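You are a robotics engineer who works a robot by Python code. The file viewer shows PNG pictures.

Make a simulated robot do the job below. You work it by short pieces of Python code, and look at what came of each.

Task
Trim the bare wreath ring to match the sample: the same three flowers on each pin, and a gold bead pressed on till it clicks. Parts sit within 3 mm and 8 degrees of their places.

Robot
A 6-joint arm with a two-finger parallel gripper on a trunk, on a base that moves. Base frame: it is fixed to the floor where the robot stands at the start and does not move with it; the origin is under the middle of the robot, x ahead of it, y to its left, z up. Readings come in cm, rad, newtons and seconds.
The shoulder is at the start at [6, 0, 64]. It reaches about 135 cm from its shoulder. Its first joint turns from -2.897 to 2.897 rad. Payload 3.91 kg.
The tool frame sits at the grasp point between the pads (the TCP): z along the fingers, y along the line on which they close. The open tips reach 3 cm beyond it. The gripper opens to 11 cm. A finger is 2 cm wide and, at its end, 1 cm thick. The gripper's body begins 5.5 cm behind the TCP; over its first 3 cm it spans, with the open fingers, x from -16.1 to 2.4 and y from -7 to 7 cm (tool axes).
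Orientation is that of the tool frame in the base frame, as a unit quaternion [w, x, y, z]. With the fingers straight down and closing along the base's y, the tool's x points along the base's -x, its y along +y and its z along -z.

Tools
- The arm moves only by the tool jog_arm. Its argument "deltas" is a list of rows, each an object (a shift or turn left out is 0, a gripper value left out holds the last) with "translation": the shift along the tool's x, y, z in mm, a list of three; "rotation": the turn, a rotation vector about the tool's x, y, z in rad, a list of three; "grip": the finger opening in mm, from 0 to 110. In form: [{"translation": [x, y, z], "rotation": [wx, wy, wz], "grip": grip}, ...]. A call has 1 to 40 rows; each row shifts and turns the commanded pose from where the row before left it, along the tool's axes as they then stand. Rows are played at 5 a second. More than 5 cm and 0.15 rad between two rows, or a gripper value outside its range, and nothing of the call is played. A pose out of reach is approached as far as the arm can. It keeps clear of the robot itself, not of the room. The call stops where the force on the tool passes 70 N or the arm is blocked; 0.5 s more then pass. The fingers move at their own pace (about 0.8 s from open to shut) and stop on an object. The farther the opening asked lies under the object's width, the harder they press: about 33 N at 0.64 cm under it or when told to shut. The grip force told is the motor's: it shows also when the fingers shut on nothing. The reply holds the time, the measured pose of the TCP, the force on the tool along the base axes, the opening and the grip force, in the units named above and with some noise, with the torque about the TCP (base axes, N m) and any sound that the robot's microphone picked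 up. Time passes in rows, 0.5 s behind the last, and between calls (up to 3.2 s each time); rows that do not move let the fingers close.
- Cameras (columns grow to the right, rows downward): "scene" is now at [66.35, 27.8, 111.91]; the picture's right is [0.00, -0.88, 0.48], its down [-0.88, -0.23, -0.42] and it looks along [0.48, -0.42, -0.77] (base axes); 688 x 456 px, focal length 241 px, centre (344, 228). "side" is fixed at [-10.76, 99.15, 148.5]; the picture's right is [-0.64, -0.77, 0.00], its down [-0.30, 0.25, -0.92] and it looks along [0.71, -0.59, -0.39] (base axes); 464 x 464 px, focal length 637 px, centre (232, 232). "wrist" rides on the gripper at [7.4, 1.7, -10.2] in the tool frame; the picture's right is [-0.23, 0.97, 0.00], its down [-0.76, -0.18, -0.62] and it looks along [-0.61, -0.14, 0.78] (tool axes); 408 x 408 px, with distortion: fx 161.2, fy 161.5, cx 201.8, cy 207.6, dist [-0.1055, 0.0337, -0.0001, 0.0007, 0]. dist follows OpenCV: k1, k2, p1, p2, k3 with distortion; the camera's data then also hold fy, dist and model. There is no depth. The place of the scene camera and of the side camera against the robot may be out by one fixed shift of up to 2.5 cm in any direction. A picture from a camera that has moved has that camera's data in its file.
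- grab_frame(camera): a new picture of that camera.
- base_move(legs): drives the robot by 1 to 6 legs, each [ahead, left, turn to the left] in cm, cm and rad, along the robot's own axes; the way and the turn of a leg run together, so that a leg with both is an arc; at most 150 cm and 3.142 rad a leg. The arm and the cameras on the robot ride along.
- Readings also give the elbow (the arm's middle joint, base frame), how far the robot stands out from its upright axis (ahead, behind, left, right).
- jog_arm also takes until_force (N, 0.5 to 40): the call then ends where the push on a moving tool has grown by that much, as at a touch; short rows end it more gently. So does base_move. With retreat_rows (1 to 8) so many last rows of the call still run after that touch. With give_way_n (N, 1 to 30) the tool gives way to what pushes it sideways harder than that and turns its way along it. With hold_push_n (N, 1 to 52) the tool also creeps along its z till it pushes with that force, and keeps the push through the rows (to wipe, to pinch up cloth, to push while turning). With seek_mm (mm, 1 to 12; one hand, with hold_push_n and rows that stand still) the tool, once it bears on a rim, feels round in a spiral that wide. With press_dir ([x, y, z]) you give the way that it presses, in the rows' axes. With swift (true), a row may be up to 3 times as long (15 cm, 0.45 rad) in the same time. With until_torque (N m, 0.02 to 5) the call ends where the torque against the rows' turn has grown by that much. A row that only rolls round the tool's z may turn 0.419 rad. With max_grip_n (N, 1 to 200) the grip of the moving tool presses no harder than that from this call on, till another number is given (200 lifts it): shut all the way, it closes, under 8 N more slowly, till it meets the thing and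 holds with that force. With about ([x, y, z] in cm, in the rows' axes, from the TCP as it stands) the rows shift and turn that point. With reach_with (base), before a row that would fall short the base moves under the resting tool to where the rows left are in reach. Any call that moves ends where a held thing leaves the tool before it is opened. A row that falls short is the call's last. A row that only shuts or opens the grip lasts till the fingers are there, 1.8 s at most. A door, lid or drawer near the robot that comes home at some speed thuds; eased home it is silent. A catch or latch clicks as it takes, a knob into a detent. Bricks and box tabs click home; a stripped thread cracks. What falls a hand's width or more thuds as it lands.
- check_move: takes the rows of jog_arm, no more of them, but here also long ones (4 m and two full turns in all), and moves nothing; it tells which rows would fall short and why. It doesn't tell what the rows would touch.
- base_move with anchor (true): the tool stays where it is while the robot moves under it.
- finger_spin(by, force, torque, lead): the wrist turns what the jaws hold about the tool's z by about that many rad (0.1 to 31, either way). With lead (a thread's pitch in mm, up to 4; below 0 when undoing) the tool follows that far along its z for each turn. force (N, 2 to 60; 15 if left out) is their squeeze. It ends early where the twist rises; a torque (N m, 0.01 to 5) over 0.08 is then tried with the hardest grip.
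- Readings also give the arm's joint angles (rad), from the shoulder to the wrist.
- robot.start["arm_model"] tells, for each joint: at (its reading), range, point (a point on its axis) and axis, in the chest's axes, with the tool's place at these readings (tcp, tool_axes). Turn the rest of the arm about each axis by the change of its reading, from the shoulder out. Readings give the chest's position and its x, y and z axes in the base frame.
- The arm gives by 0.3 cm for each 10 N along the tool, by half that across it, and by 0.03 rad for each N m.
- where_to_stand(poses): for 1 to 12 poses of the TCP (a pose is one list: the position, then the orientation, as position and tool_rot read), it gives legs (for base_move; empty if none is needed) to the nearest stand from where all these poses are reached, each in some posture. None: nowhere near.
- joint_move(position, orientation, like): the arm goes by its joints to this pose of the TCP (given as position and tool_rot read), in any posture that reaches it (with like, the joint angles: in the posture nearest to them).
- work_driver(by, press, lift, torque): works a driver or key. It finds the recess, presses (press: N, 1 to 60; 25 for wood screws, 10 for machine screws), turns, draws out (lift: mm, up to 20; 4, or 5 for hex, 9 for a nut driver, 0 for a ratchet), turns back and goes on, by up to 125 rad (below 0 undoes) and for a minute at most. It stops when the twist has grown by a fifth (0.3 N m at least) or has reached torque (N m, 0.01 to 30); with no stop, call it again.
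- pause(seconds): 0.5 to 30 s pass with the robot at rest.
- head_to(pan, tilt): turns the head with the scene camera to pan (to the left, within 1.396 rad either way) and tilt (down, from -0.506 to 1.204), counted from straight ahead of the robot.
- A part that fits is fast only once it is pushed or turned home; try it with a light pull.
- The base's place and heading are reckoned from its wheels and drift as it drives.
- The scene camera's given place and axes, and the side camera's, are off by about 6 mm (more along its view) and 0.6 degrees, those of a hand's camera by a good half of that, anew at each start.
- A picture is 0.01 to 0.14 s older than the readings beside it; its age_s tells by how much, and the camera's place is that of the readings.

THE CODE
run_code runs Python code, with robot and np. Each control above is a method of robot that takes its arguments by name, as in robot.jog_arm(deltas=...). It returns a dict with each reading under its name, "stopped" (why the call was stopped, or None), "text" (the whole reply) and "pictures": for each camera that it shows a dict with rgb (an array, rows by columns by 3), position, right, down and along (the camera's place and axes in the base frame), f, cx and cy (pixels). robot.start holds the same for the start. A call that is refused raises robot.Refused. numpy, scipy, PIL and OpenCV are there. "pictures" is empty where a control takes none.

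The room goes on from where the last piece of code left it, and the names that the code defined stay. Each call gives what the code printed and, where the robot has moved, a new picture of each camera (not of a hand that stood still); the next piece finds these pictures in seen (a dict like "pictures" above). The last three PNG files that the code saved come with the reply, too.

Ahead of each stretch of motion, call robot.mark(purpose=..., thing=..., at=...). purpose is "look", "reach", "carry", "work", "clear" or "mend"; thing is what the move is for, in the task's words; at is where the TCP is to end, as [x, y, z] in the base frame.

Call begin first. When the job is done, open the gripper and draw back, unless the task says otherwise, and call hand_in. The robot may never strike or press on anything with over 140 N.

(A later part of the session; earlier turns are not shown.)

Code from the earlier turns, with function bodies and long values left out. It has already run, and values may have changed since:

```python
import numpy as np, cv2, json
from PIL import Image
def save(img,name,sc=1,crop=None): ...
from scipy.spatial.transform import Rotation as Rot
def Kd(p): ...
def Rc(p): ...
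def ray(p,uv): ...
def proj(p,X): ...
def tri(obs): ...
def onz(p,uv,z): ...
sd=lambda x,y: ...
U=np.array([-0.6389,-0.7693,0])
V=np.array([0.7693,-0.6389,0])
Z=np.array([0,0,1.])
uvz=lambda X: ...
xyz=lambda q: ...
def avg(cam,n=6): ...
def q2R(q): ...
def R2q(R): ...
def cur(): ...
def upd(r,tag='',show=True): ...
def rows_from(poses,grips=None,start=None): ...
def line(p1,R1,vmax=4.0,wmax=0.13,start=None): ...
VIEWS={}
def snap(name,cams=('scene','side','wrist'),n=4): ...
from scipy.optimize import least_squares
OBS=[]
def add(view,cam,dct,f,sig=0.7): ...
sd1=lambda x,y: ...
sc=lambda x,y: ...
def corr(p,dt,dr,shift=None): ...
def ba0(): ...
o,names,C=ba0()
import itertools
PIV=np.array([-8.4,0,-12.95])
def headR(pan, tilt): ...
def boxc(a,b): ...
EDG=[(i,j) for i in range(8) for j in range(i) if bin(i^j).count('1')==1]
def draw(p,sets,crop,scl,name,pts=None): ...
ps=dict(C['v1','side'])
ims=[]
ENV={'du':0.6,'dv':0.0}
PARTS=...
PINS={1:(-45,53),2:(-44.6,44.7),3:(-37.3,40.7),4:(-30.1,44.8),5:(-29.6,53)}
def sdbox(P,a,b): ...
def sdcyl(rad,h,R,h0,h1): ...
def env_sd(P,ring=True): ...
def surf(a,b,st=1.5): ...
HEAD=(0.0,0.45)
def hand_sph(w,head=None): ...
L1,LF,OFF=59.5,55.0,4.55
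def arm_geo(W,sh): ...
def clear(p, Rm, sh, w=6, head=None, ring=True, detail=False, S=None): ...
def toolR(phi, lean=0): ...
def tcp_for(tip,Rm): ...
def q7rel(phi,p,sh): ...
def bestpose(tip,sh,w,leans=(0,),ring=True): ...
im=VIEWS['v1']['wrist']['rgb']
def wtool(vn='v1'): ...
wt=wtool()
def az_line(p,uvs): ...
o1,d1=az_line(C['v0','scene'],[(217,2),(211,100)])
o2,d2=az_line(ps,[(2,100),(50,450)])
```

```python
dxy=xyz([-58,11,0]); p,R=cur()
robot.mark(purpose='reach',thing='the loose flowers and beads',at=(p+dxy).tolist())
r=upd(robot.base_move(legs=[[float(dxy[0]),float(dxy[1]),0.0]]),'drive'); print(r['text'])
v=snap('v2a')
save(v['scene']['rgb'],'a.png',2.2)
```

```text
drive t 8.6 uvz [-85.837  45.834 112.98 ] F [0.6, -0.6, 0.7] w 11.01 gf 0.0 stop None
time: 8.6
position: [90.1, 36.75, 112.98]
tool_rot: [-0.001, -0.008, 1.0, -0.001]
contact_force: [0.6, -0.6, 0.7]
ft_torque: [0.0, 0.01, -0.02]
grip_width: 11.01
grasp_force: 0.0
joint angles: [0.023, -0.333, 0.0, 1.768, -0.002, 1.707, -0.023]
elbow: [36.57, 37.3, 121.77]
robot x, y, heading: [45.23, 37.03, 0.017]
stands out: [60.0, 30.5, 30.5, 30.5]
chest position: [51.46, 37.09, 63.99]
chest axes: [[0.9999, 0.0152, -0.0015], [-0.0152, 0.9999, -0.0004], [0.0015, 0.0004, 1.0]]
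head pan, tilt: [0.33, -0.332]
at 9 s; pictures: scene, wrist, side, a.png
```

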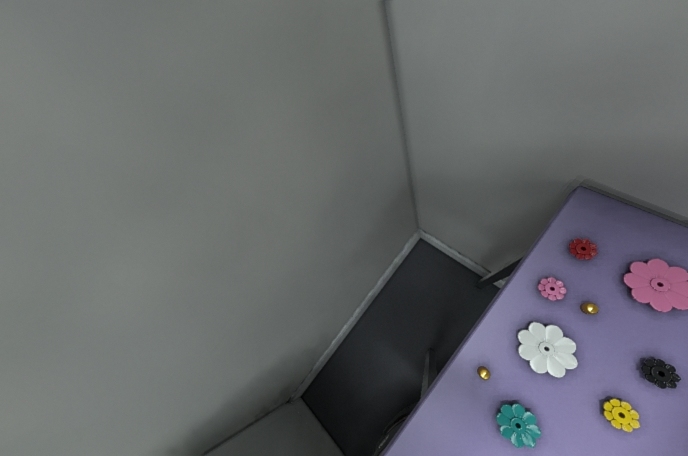

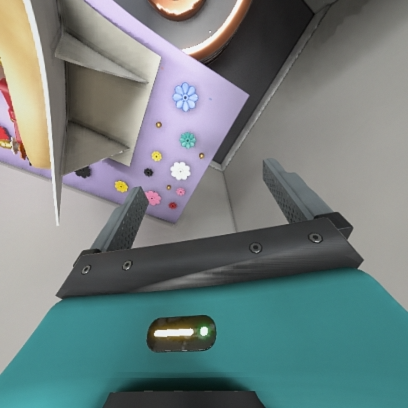

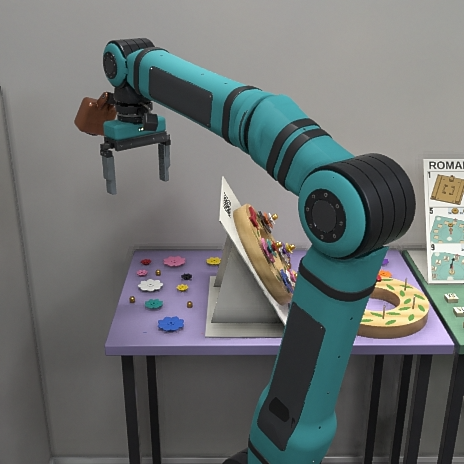

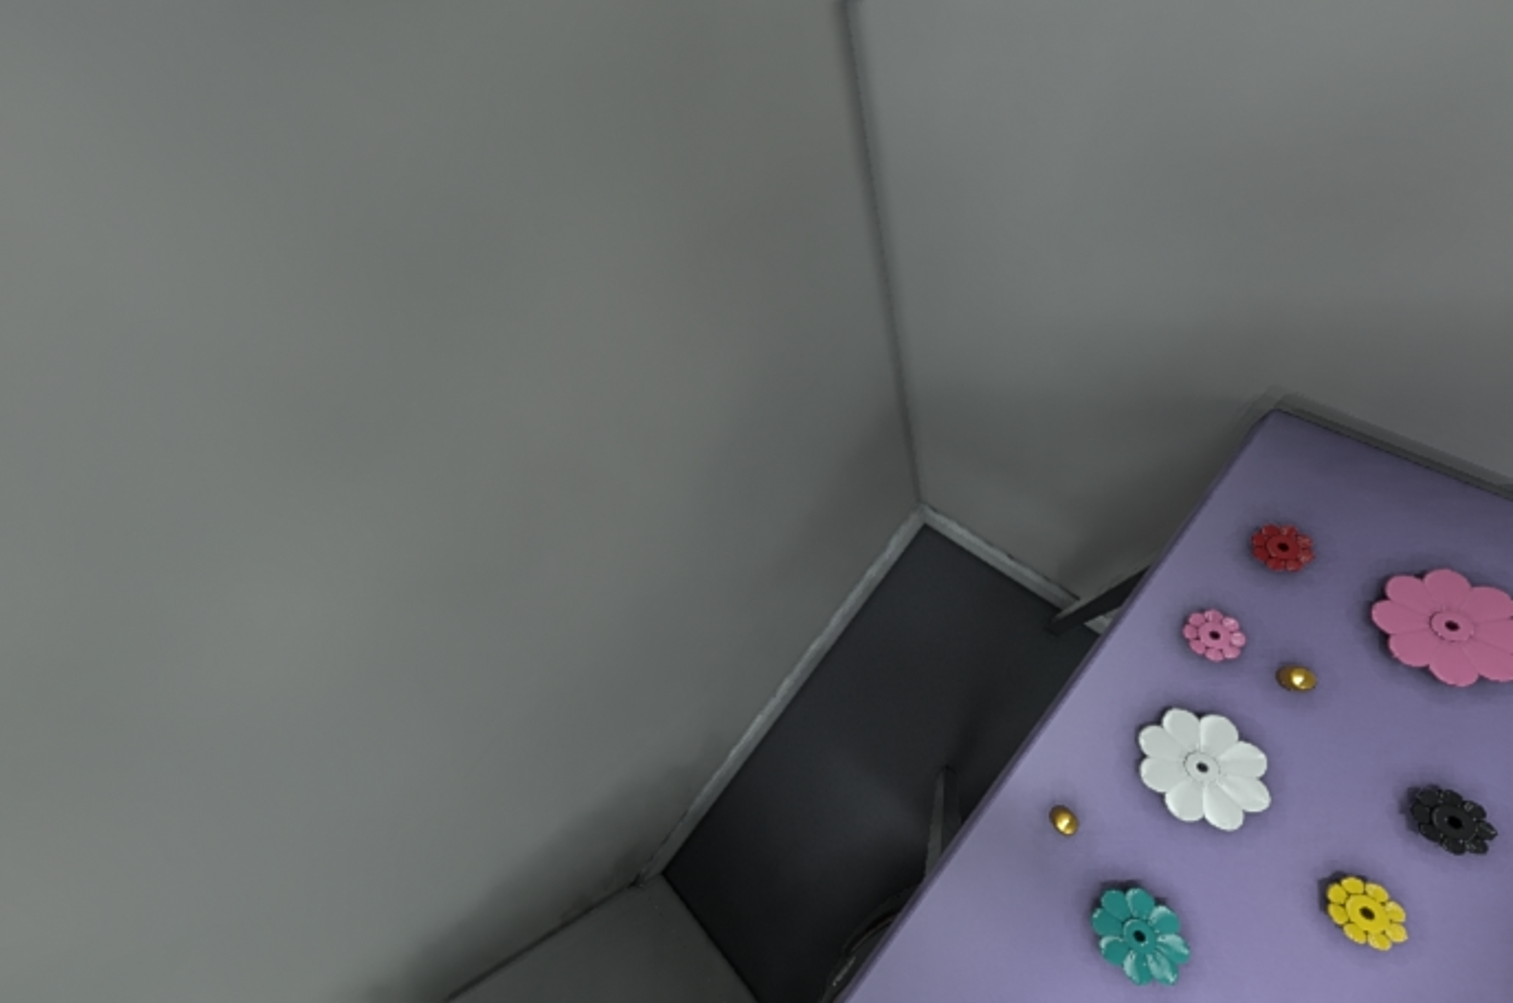

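```python
robot.mark(purpose='look',thing='the loose flowers and the fingertips',at=cur()[0].tolist())
r=upd(robot.head_to(pan=0.0,tilt=0.42),'head'); print(r['text'])
v=snap('v2')
save(v['scene']['rgb'],'a.png',2.2)
save(v['side']['rgb'],'b.png',6,(60,30,230,210))
save(v['wrist']['rgb'],'c.png',6,(20,20,270,240))
```

```text
head t 10.1 uvz [-85.82   46.017 112.82 ] F [-0.6, -0.3, 0.1] w 11.01 gf 0.0 stop None
time: 10.1
position: [90.23, 36.62, 112.82]
tool_rot: [-0.001, -0.008, 1.0, -0.001]
contact_force: [-0.6, -0.3, 0.1]
ft_torque: [0.01, 0.01, 0.02]
grip_width: 11.01
grasp_force: 0.0
joint angles: [0.023, -0.332, 0.0, 1.766, -0.002, 1.707, -0.023]
elbow: [36.17, 37.25, 121.51]
robot x, y, heading: [45.2, 37.01, 0.017]
stands out: [56.2, 30.5, 30.5, 30.5]
chest position: [51.43, 37.04, 63.99]
chest axes: [[0.9999, 0.0151, -0.0014], [-0.0151, 0.9999, 0.0], [0.0014, 0.0, 1.0]]
head pan, tilt: [0.002, 0.419]
at 10 s; pictures: scene, wrist, side, a.png, b.png, c.png
```

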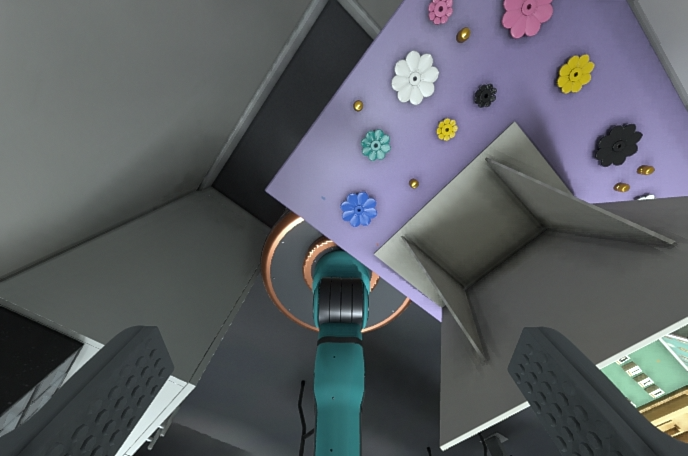

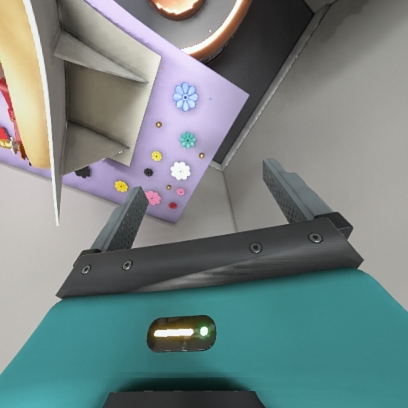

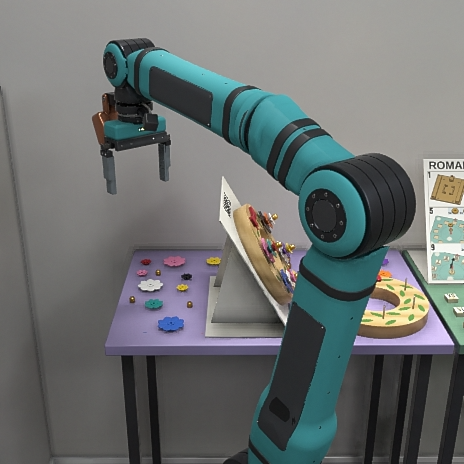

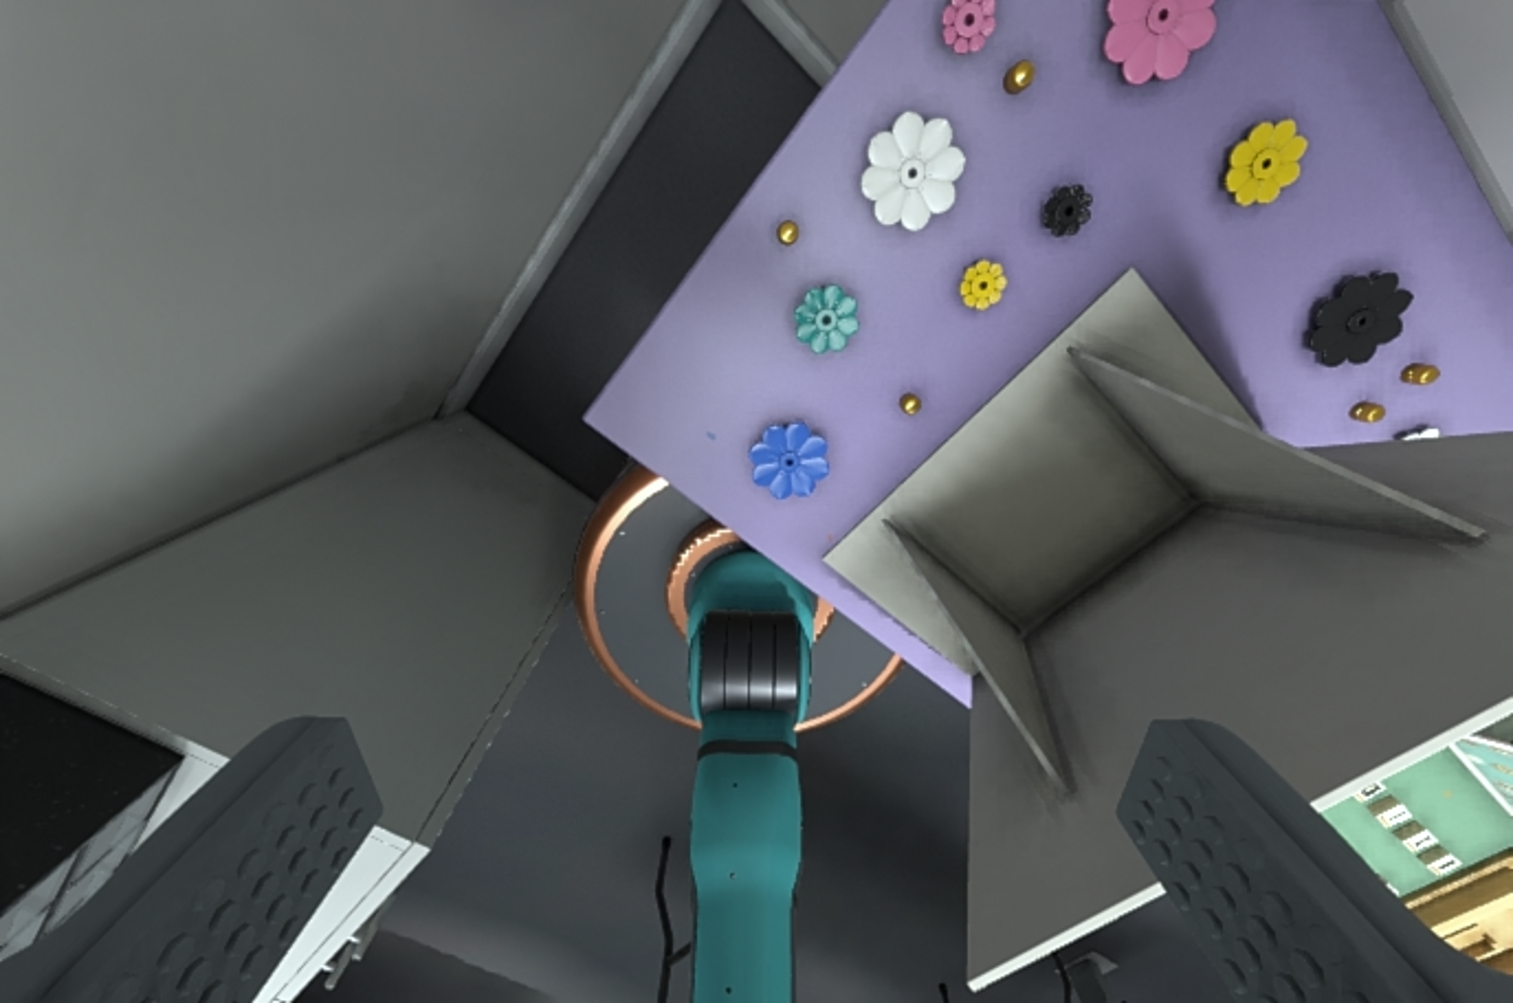

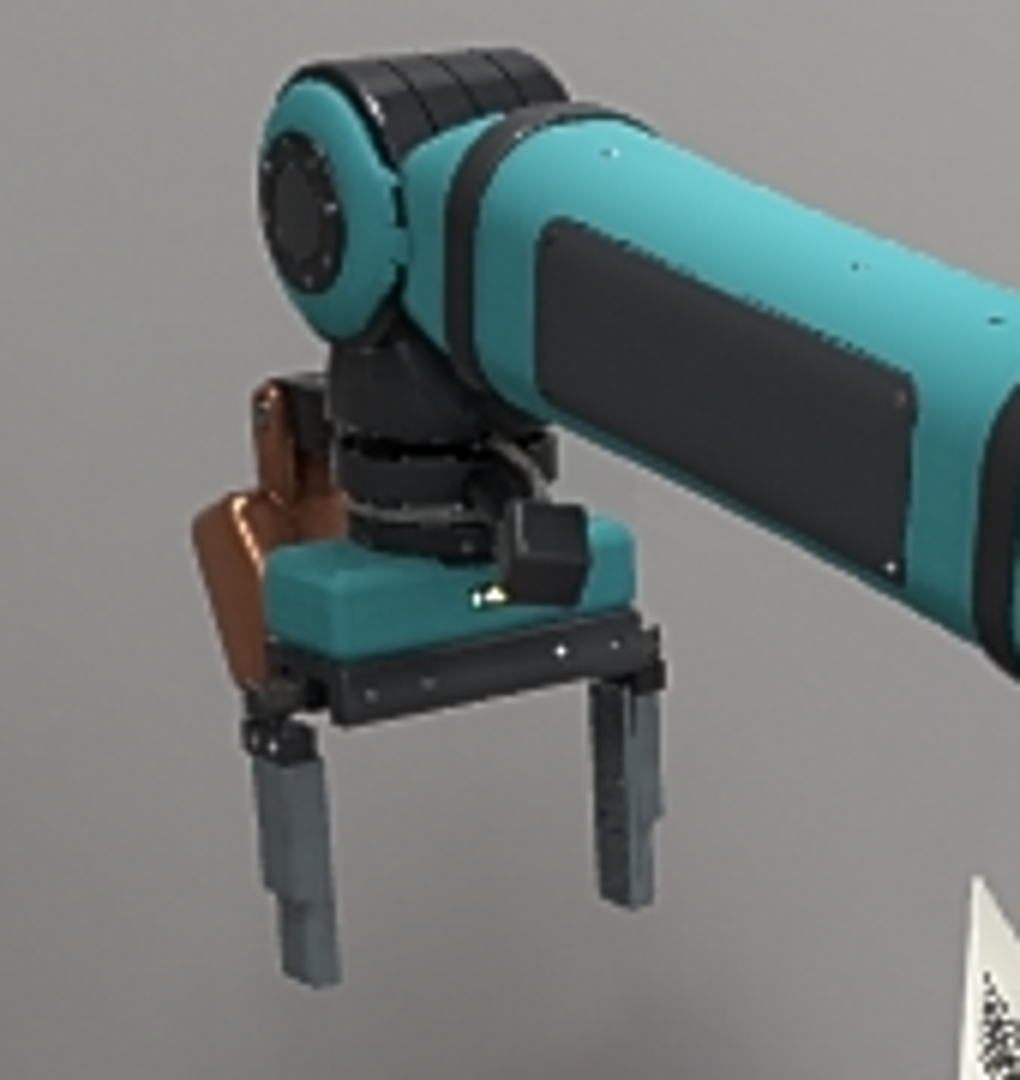

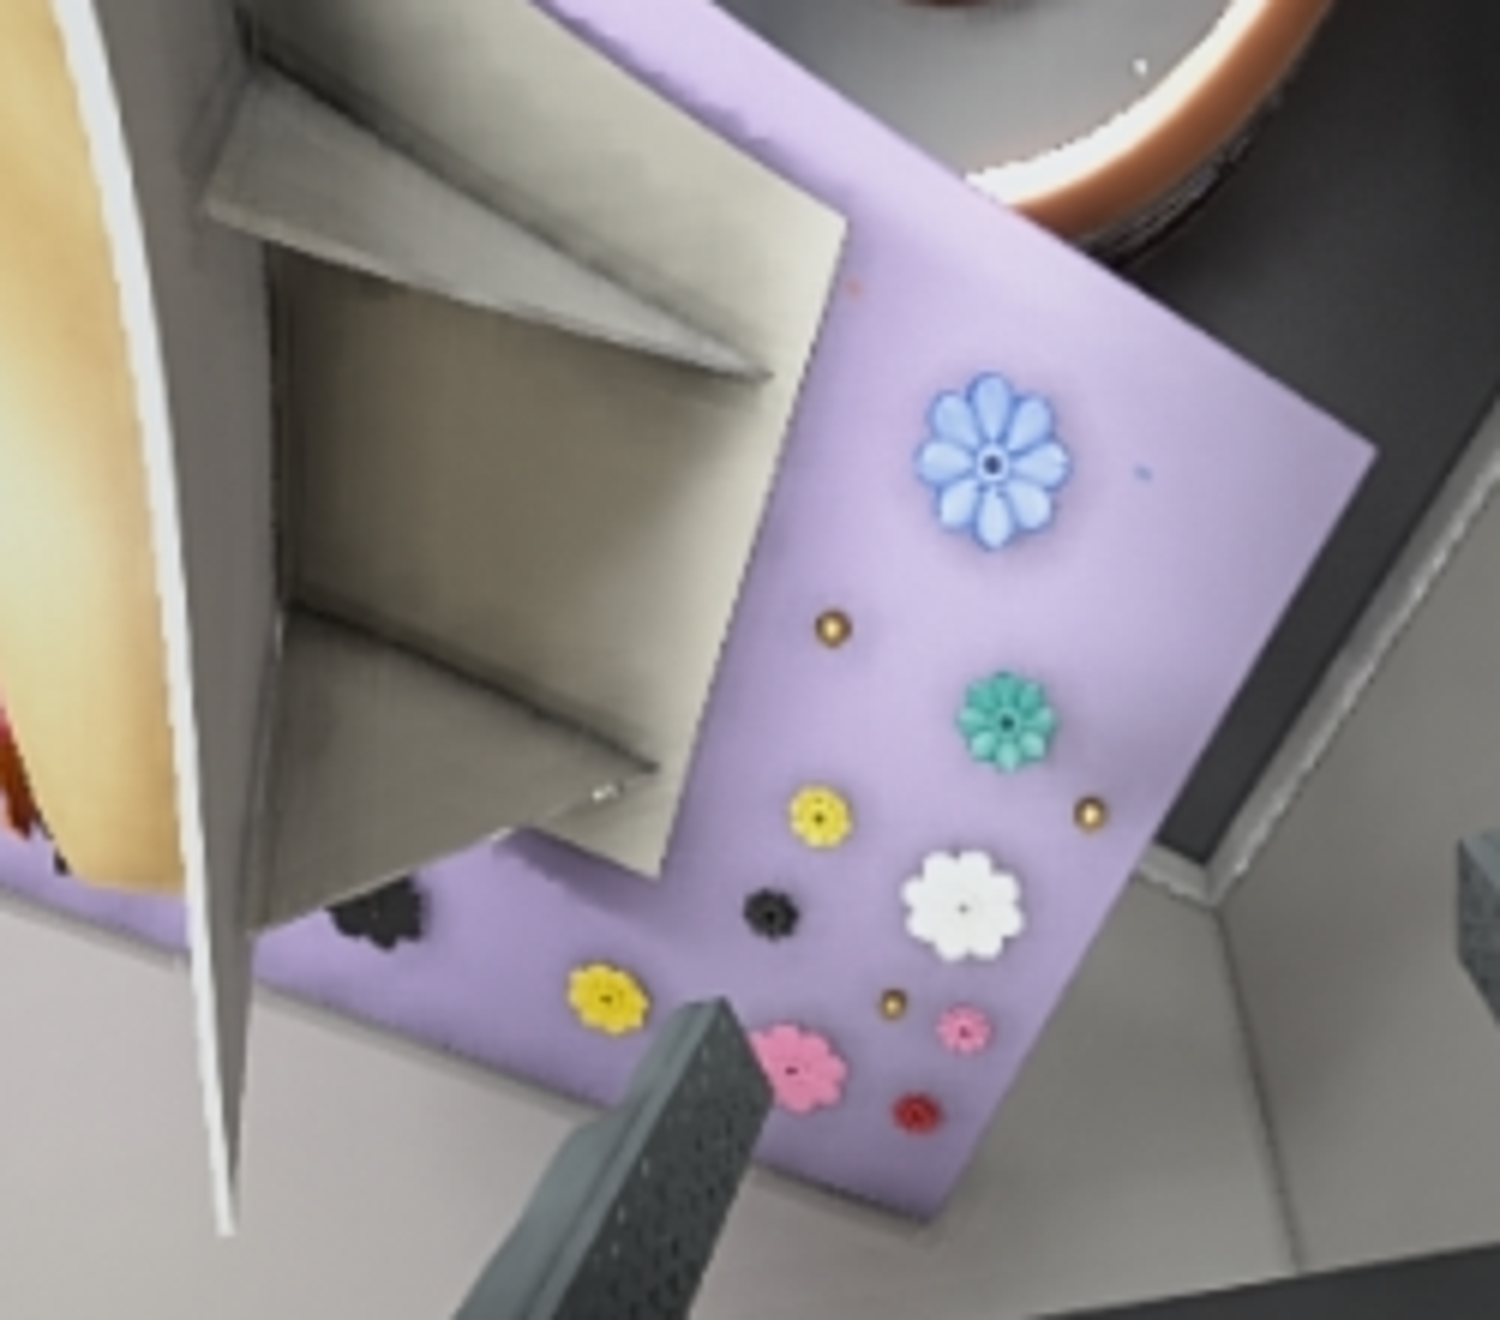

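```python
for n in VIEWS:
    p,R=np.array(VIEWS[n]['r']['position']),q2R(VIEWS[n]['r']['tool_rot']); w=VIEWS[n]['wrist']
    print(n,w['position'],R.inv().apply(w['position']-p),np.round((R.inv()*Rot.from_matrix(Rc(w))).as_rotvec(),4).tolist(),'scene in wrist',(VIEWS[n]['scene']['position']-w['position'])@Rc(w))
print(VIEWS['v2']['side']['position'],VIEWS['v1']['side']['position'])
def dark(p,uv,rad=2.5):
    g=p['rgb'].astype(float).max(2);uv=np.array(uv,float)
    for it in range(5):
        x0,y0=int(round(uv[0])),int(round(uv[1]));k=int(rad+2)
        ys,xs=np.mgrid[y0-k:y0+k+1,x0-k:x0+k+1]
        if ys.min()<0 or xs.min()<0 or ys.max()>=g.shape[0] or xs.max()>=g.shape[1]: return uv
        d=np.hypot(xs-uv[0],ys-uv[1]);a=g[ys,xs];bg=np.median(a[(d>rad*0.75)&(d<rad*1.25)])
        wgt=np.clip(bg-a-0.15*(bg-a[d<rad].min()),0,None)*np.clip(rad-d+.5,0,1)
        uv=np.array([(wgt*xs).sum(),(wgt*ys).sum()])/wgt.sum()
    return uv
add('v2a','scene',{'redS':(1283,547),'pinkS':(1214,635),'pinkL':(1452,626),'whiteL':(1202,767),'blackS':(1455,822),'yellowS':(1367,913),'tealM':(1139,936),'bead1':(1296,678),'bead2':(1064,820),'tBL':(1277,409),'cab2':(663,872),'corner':(925,523)},sc)
add('v2','scene',{'pinkS':(969,19),'pinkL':(1163,15),'whiteL':(913,173),'blackS':(1069,211),'yellowS':(984,285),'tealM':(827,320),'blueL':(789,461),'yellowM':(1267,163),'blackL':(1362,321),'bead1':(1019,77),'bead2':(788,233),'bead3':(910,404),'bead4':(1420,374),'bead5':(1367,412),'tFL':(584,419),'sFL':(823,560),'sBL':(1133,267),'bTN':(971,986),'cab2':(466,409),'dotb':(711,435),'doto':(830,539),'w1':(886,520),'w2':(1069,347)},sc)
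add('v2','wrist',{'redS':(917,1112),'pinkS':(964,1030),'pinkL':(792,1070),'whiteL':(964,908),'blackS':(771,915),'yellowS':(819,818),'tealM':(1007,722),'blueL':(992,464),'yellowM':(607,999),'bead1':(892,1003),'bead2':(1091,814),'bead3':(833,628),'tFL':(1377,452),'sFL':(848,223),'sBL':(659,878),'bTF':(228,1235),'tBL':(930,1221),'dotb':(1143,472),'doto':(853,288),'w1':(773,376),'w2':(657,768),'corner':(1205,868)},lambda x,y:(20+x/6-.5,20+y/6-.5),0.5)
add('v0','scene',{'dotb':(277,398),'doto':(410,554)},sc)
add('v1','side',{'redS':(184,727),'pinkL':(298,724),'pinkS':(168,771),'bead1':(232,770),'blackS':(346,786),'whiteL':(202,820),'yellowS':(330,829),'bead2':(128,878),'tealM':(215,894),'bead3':(358,898),'sBL':(440,785),'dotb':(180,1009),'doto':(409,1013),'w1':(446,968),'w2':(454,826)},sd1)
OBS[:]=[o for o in OBS if not(o[0]=='v1' and o[1]=='wrist')]
add('v1','wrist',{'cab':(1120,222),'cab2':(1252,351),'tFR':(652,408),'purpleM':(570,794),'orangeM':(601,748),'redL':(657,807),'whiteS':(751,797),'tBR':(497,815),'tFL':(1240,749),'bTN':(1296,930),'bow':(684,734),'p3':(787,599),'p4':(672,600),'p5':(623,683),'p1':(787,743),'p2':(843,668)},lambda x,y:(x/3.5-.5,y/3.5-.5),0.7)
for i,(v,c,n,uv,sg) in enumerate(OBS):
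    if c=='scene' and n[-1] in 'LMS' and n[:-1] in('red','pink','white','yellow','teal','blue','purple','orange','black'):
        uv2=dark(VIEWS[v][c],uv,3.0)
        if np.linalg.norm(uv2-uv)<1.0: OBS[i]=(v,c,n,uv2,0.25)
        else: print('skip',v,n,uv2-uv)
# hand frame from the wrist camera's reported pose
def mean_mount():
    ps_=[];rs=[]
    for n in VIEWS:
        p,R=np.array(VIEWS[n]['r']['position']),q2R(VIEWS[n]['r']['tool_rot']); w=VIEWS[n]['wrist']
        ps_.append(R.inv().apply(w['position']-p));rs.append((R.inv()*Rot.from_matrix(Rc(w))).as_quat())
    return np.mean(ps_,0),Rot.from_quat(rs).mean(),np.std(ps_,0)
print(mean_mount()[0],mean_mount()[2])
```

```text
v0 [ 42.43  33.93 117.43] [  7.37    1.54  -10.205] [-0.4793, -0.6048, 1.7248] scene in wrist [-0.49  15.87  19.701]
v1a [ 37.36   0.7  123.07] [  7.45    1.61  -10.095] [-0.479, -0.6036, 1.7239] scene in wrist [-0.526 15.961 19.629]
v1 [ 37.38   0.7  123.06] [  7.44    1.6   -10.095] [-0.4787, -0.6033, 1.7239] scene in wrist [ 6.856 12.13  18.872]
v2a [ 82.75  38.27 123.15] [  7.345   1.617 -10.158] [-0.4767, -0.6009, 1.7251] scene in wrist [ 6.819 12.091 18.821]
v2 [ 82.77  38.25 123.16] [  7.454   1.729 -10.328] [-0.4779, -0.6043, 1.7251] scene in wrist [ 1.428  4.6   15.576]
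[-10.76  99.15 148.5 ] [-10.76  99.15 148.5 ]
[  7.412   1.619 -10.176] [0.045 0.061 0.087]
at 10 s; pictures: none, as the robot has not moved
```

```python
M0p=np.array([7.41,1.65,-10.19]);M0R=mean_mount()[1]
def orth(M): return Rot.from_matrix(M)
def handpose(w):
    R=orth(Rc(w))*M0R.inv(); return np.array(w['position'])-R.apply(M0p),R
PRE={'v0','v1a','v1'}
FT=[('v2','scene',[-1,5.505,3],sc(345,717)),('v2','scene',[1,5.505,3],sc(383,812)),('v2','scene',[-1,-5.505,3],sc(1150,720)),('v2','scene',[1,-5.505,3],sc(1116,815)),
    ('v2','wrist',[1,-5.505,3],(492/3.5-.5,651/3.5-.5)),('v2','wrist',[-1,-5.505,3],(521/3.5-.5,708/3.5-.5)),('v2','wrist',[1,5.505,3],(920/3.5-.5,560/3.5-.5)),('v2','wrist',[-1,5.505,3],(921/3.5-.5,628/3.5-.5)),
    ('v2','side',[1,-5.505,3],(60+634/6-.5,30+910/6-.5)),('v2','side',[-1,-5.505,3],(60+602/6-.5,30+897/6-.5)),('v2','side',[1,5.505,3],(60+341/6-.5,30+983/6-.5)),
    ('v0','side',[1,-5.505,3],(220+708/6-.5,80+1143/6-.5)),('v0','side',[-1,-5.505,3],(220+650/6-.5,80+1119/6-.5))]
def xform(p,R,t):
    q=dict(p);q['position']=R.apply(p['position'])+t
    for k in('right','down','along'): q[k]=R.apply(p[k])
    return q
def fproj(p,X):
    Y=(np.atleast_2d(X)-p['position'])@Rc(p);x=Y[:,0]/Y[:,2];y=Y[:,1]/Y[:,2]
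    if 'dist' in p:
        k1,k2,p1,p2,k3=p['dist'];r2=x*x+y*y;f=1+k1*r2+k2*r2*r2
        x,y=x*f+2*p1*x*y+p2*(r2+2*x*x),y*f+p1*(r2+2*y*y)+2*p2*x*y
    return np.c_[p['f']*x+p['cx'],p.get('fy',p['f'])*y+p['cy']]
CAL={'x':np.zeros(24)}
def camfix(p,c,x=None,pre=False):
    x=CAL['x'] if x is None else x;i={'scene':0,'wrist':6,'side':12}[c]
    q=corr(p,x[i:i+3],x[i+3:i+6],x[18:21] if c=='scene' else None)
    if pre and c!='side':
        R=Rot.from_rotvec([0,0,x[23]]);c0=np.array([70,10,0.]);q=xform(q,R,c0-R.apply(c0)+[x[21],x[22],0])
    return q
def ba1():
    names=sorted({o[2] for o in OBS}); names=[n for n in names if sum(o[2]==n for o in OBS)>1]
    X0=np.array([tri([(VIEWS[o[0]][o[1]],o[3]) for o in OBS if o[2]==n])[0] for n in names])
    G={}
    for v,c,n,uv,sg in OBS:
        if n in names: G.setdefault((v,c),[]).append((names.index(n),uv,sg))
    G={k:(np.array([a[0] for a in g]),np.array([a[1] for a in g]),np.array([a[2] for a in g])) for k,g in G.items()}
    flo=[i for i,n in enumerate(names) if n in PARTS and not n.startswith('bead')]
    def res(x):
        X=x[25:].reshape(-1,3);r=[]
        for (v,c),(i,uv,sg) in G.items():
            r.append(((fproj(camfix(VIEWS[v][c],c,x,v in PRE),X[i])-uv)/sg[:,None]).ravel())
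        for v,c,P,uv in FT:
            w=VIEWS[v]['wrist']
            if v in PRE:
                R=Rot.from_rotvec([0,0,x[23]]);c0=np.array([70,10,0.]);w=xform(w,R,c0-R.apply(c0)+[x[21],x[22],0])
            hp,hR=handpose(w)
            r.append((fproj(camfix(VIEWS[v][c],c,x,v in PRE),hp+hR.apply(P))[0]-uv)/(1.5 if c=='scene' else 0.8))
        pr=np.r_[[.6]*3,[.01]*3,[.3]*3,[.005]*3,[1.5]*3,[.01]*3,[1.2]*3,2,2,.03]
        r.append(x[:24]/pr); r.append((X[flo,2]-x[24])/0.08)
        return np.concatenate(r)
    o=least_squares(res,np.r_[np.zeros(24),80.7,X0.ravel()],loss='soft_l1',x_scale='jac')
    return o,names
o,names=ba1(); CAL['x']=o.x[:24]
print(o.x[:24].reshape(-1,3),o.x[24],np.sqrt(np.mean(o.fun**2)))
PT=dict(zip(names,o.x[25:].reshape(-1,3)))
for n in names: print(n,uvz(PT[n]))
for v,c,n,uv,sg in OBS:
    if n in names:
        e=fproj(camfix(VIEWS[v][c],c,pre=v in PRE),PT[n])[0]-uv
        if np.linalg.norm(e)>2.5*sg: print('bad',v,c,n,e)
nf=len(flo) if 'flo' in dir() else 15
print(o.fun[-24-15-26:-24-15].reshape(-1,2))
```

```text
[[ 0.578 -0.303  0.02 ]
 [ 0.004 -0.002 -0.002]
 [ 0.195 -0.123  0.358]
 [-0.011  0.005  0.001]
 [ 0.998 -1.168 -1.206]
 [ 0.002  0.006  0.001]
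 [ 0.442  0.392  1.695]
 [-0.701 -0.772  0.001]] 80.77762671838178 0.6663835396670897
S1 [-58.263  44.546  98.063]
S2 [-54.162  44.855  90.981]
S3 [-51.983  52.079  87.518]
S4 [-53.962  59.345  90.933]
S5 [-58.024  59.856  98.065]
bTF [-69.713  66.008 105.518]
bTN [-69.923  38.865 105.534]
bead1 [-85.597  67.104  80.543]
bead2 [-89.993  53.633  80.581]
bead3 [-77.03   51.364  80.587]
bead4 [-53.44   74.195  80.562]
bead5 [-53.493  70.854  80.501]
blackL [-59.726  73.073  80.833]
blackS [-78.436  64.945  80.784]
blueL [-80.416  43.153  80.819]
bow [-36.774  58.514  83.46 ]
cab [-82.086 -13.414  -0.058]
cab2 [-120.951  -12.663   -0.277]
corner [-121.655   80.72    -0.658]
dotb [-85.622  40.89   79.948]
doto [-73.831  40.475  80.006]
iBL [-21.262  61.721  80.358]
iTL [-21.106  76.842 106.353]
orangeM [-30.825  66.111  80.597]
p1 [-44.367  53.369  85.897]
p2 [-43.933  45.124  85.943]
p3 [-36.67   41.166  86.024]
p4 [-29.486  45.251  85.987]
p5 [-29.055  53.462  85.842]
pinkL [-82.087  73.339  80.788]
pinkS [-89.405  66.824  80.776]
purpleM [-29.915  73.627  80.716]
redL [-39.186  71.39   80.772]
redS [-89.216  73.148  80.757]
sBL [-72.904  65.861  80.24 ]
sBR [-55.181  65.485  80.74 ]
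sFL [-73.121  38.912  80.159]
sFR [-55.451  38.781  80.29 ]
tBL [-93.173  81.355  79.969]
tBR [-23.442  81.276  80.13 ]
tFL [-92.965  36.121  79.849]
tFR [-23.392  36.01   79.824]
tealM [-84.896  51.572  80.785]
w1 [-72.031  44.287  80.348]
w2 [-71.856  60.518  80.215]
whiteL [-86.646  60.376  80.782]
whiteM [-47.894  71.439  80.783]
whiteS [-47.657  65.323  80.759]
yellowM [-72.073  73.454  80.822]
yellowS [-79.078  59.185  80.789]
bad v0 scene tBR [-0.64   2.431]
bad v1 side tBR [-1.893 -0.446]
bad v0 wrist p3 [-1.47   1.933]
bad v1 wrist p3 [ 0.715 -2.369]
[[-0.468 -0.549]
 [ 0.545  0.69 ]
 [ 0.09  -0.306]
 [-1.602  1.006]
 [ 0.027 -0.503]
 [ 0.784 -0.101]
 [-2.184 -0.326]
 [-2.211  0.841]
 [-0.613 -0.111]
 [-1.165 -0.35 ]
 [ 0.73  -0.168]
 [-0.63  -0.175]
 [-0.106 -0.348]]
at 10 s; pictures: none, as the robot has not moved
```

```python
def cam(v,c): return camfix(VIEWS[v][c],c,pre=v in PRE)
def ortho(p,c0,ex,ey,half,res,interp=cv2.INTER_CUBIC):
    n=int(round(2*half/res));a=(np.arange(n)-(n-1)/2)*res
    A,B=np.meshgrid(a,-a);P=np.array(c0)+A.reshape(-1,1)*ex+B.reshape(-1,1)*ey
    q=fproj(p,P).astype(np.float32).reshape(n,n,2)
    return cv2.remap(p['rgb'],q[...,0],q[...,1],interp)
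def tile(ims,nc):
    h,w=ims[0].shape[:2];ims=list(ims)+[np.zeros_like(ims[0])]*((-len(ims))%nc)
    return np.vstack([np.hstack(ims[i:i+nc]) for i in range(0,len(ims),nc)])
FL=[n for n in PARTS if not n.startswith('bead')]
best={'redS':'v2a','pinkS':'v2a','pinkL':'v2a','whiteL':'v2','blackS':'v2','yellowS':'v2','tealM':'v2','blueL':'v2','yellowM':'v2','blackL':'v1a','whiteM':'v1','whiteS':'v1','redL':'v1','purpleM':'v1','orangeM':'v1'}
def outline(p,c0,ex,ey,R):
    # radius of the strongest colour edge per direction
    th=np.radians(np.arange(0,360,2.5));rr=np.arange(0.62*R,1.22*R,0.02)
    P=np.array(c0)+(np.cos(th)[:,None,None]*ex+np.sin(th)[:,None,None]*ey)*rr[None,:,None]
    q=fproj(p,P.reshape(-1,3)).astype(np.float32).reshape(len(th),len(rr),2)
    I=cv2.remap(p['rgb'].astype(np.float32),q[...,0],q[...,1],cv2.INTER_LINEAR)
    return th,rr,I
def phase8(p,c0,ex,ey,R,lo=0.85,hi=1.0):
    th,rr,I=outline(p,c0,ex,ey,R)
    inner=I[:,rr<0.75*R].reshape(-1,3);outer=I[:,rr>1.1*R].reshape(-1,3)
    d=np.median(inner,0)-np.median(outer,0);m=(I-np.median(outer,0))@d/(d@d)
    prof=np.clip(m,0,1)[:,(rr>lo*R)&(rr<hi*R)].mean(1)
    c=(prof*np.exp(8j*th)).mean();return np.degrees(np.angle(c))/8%45,abs(c)
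RAD={'L':2.65,'M':1.95,'S':1.35}
ims=[];PH={}
for n in FL:
    p=cam(best[n],'scene');c0=PT[n].copy();c0[2]=80.75
    im=ortho(p,c0,U,V,3.2,0.02).copy();ph,amp=phase8(p,c0,U,V,RAD[n[-1]]);PH[n]=ph
    for k in range(8):
        a=np.radians(ph+45*k);cv2.circle(im,(int(160+RAD[n[-1]]*50*np.cos(a)),int(160-RAD[n[-1]]*50*np.sin(a))),2,(0,255,0),-1)
    cv2.putText(im,'%s %.1f'%(n,ph),(4,16),0,.55,(0,0,0),1);ims.append(im);print(n,round(ph,1),round(amp,2))
Image.fromarray(tile(ims,5)).save('a.png')
Sb=np.array([PT['S%d'%i] for i in range(1,6)]);nrm=np.linalg.svd(Sb-Sb.mean(0))[2][2];nrm*=np.sign(nrm[2]);print('normal',uvz(nrm))
sx=(Sb[4]-Sb[0])+(Sb[3]-Sb[1]);sx-=nrm*(sx@nrm);sx/=np.linalg.norm(sx);sy=np.cross(nrm,sx);print(uvz(sx),uvz(sy))
ims=[]
for dn in (2.3,1.5,0.7):
    for i in range(5):
        im=ortho(cam('v1','scene'),Sb[i]-nrm*dn,sx,sy,3.2,0.02).copy()
        for k in range(16):
            a=np.radians(22.5*k);rr={2.3:2.65,1.5:1.95,0.7:1.35}[dn];cv2.circle(im,(int(160+rr*50*np.cos(a)),int(160-rr*50*np.sin(a))),2,(0,255,0) if k%2==0 else (0,255,255),-1)
        ims.append(im)
Image.fromarray(tile(ims,5)).save('b.png')
c0=xyz([-36.7,49.6,82.95])
Image.fromarray(np.hstack([ortho(cam('v1','scene'),c0,U,V,12.5,0.035),ortho(cam('v1','scene'),Sb.mean(0)-nrm*3.0+sy*1.95,sx,sy,12.5,0.035)])).save('c.png')
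```

```text
redS 10.0 0.06
pinkL 25.3 0.12
yellowM 23.5 0.13
pinkS 29.4 0.17
blackS 25.3 0.09
whiteL 8.2 0.16
yellowS 4.1 0.09
tealM 27.2 0.11
blueL 25.6 0.08
blackL 25.6 0.1
whiteM 37.4 0.14
whiteS 33.1 0.13
redL 33.0 0.1
purpleM 18.0 0.09
orangeM 38.4 0.09
normal [ 0.865 -0.012  0.502]
[ 0.015  1.    -0.002] [-0.502  0.009  0.865]
at 10 s; pictures: a.png, b.png, c.png
```

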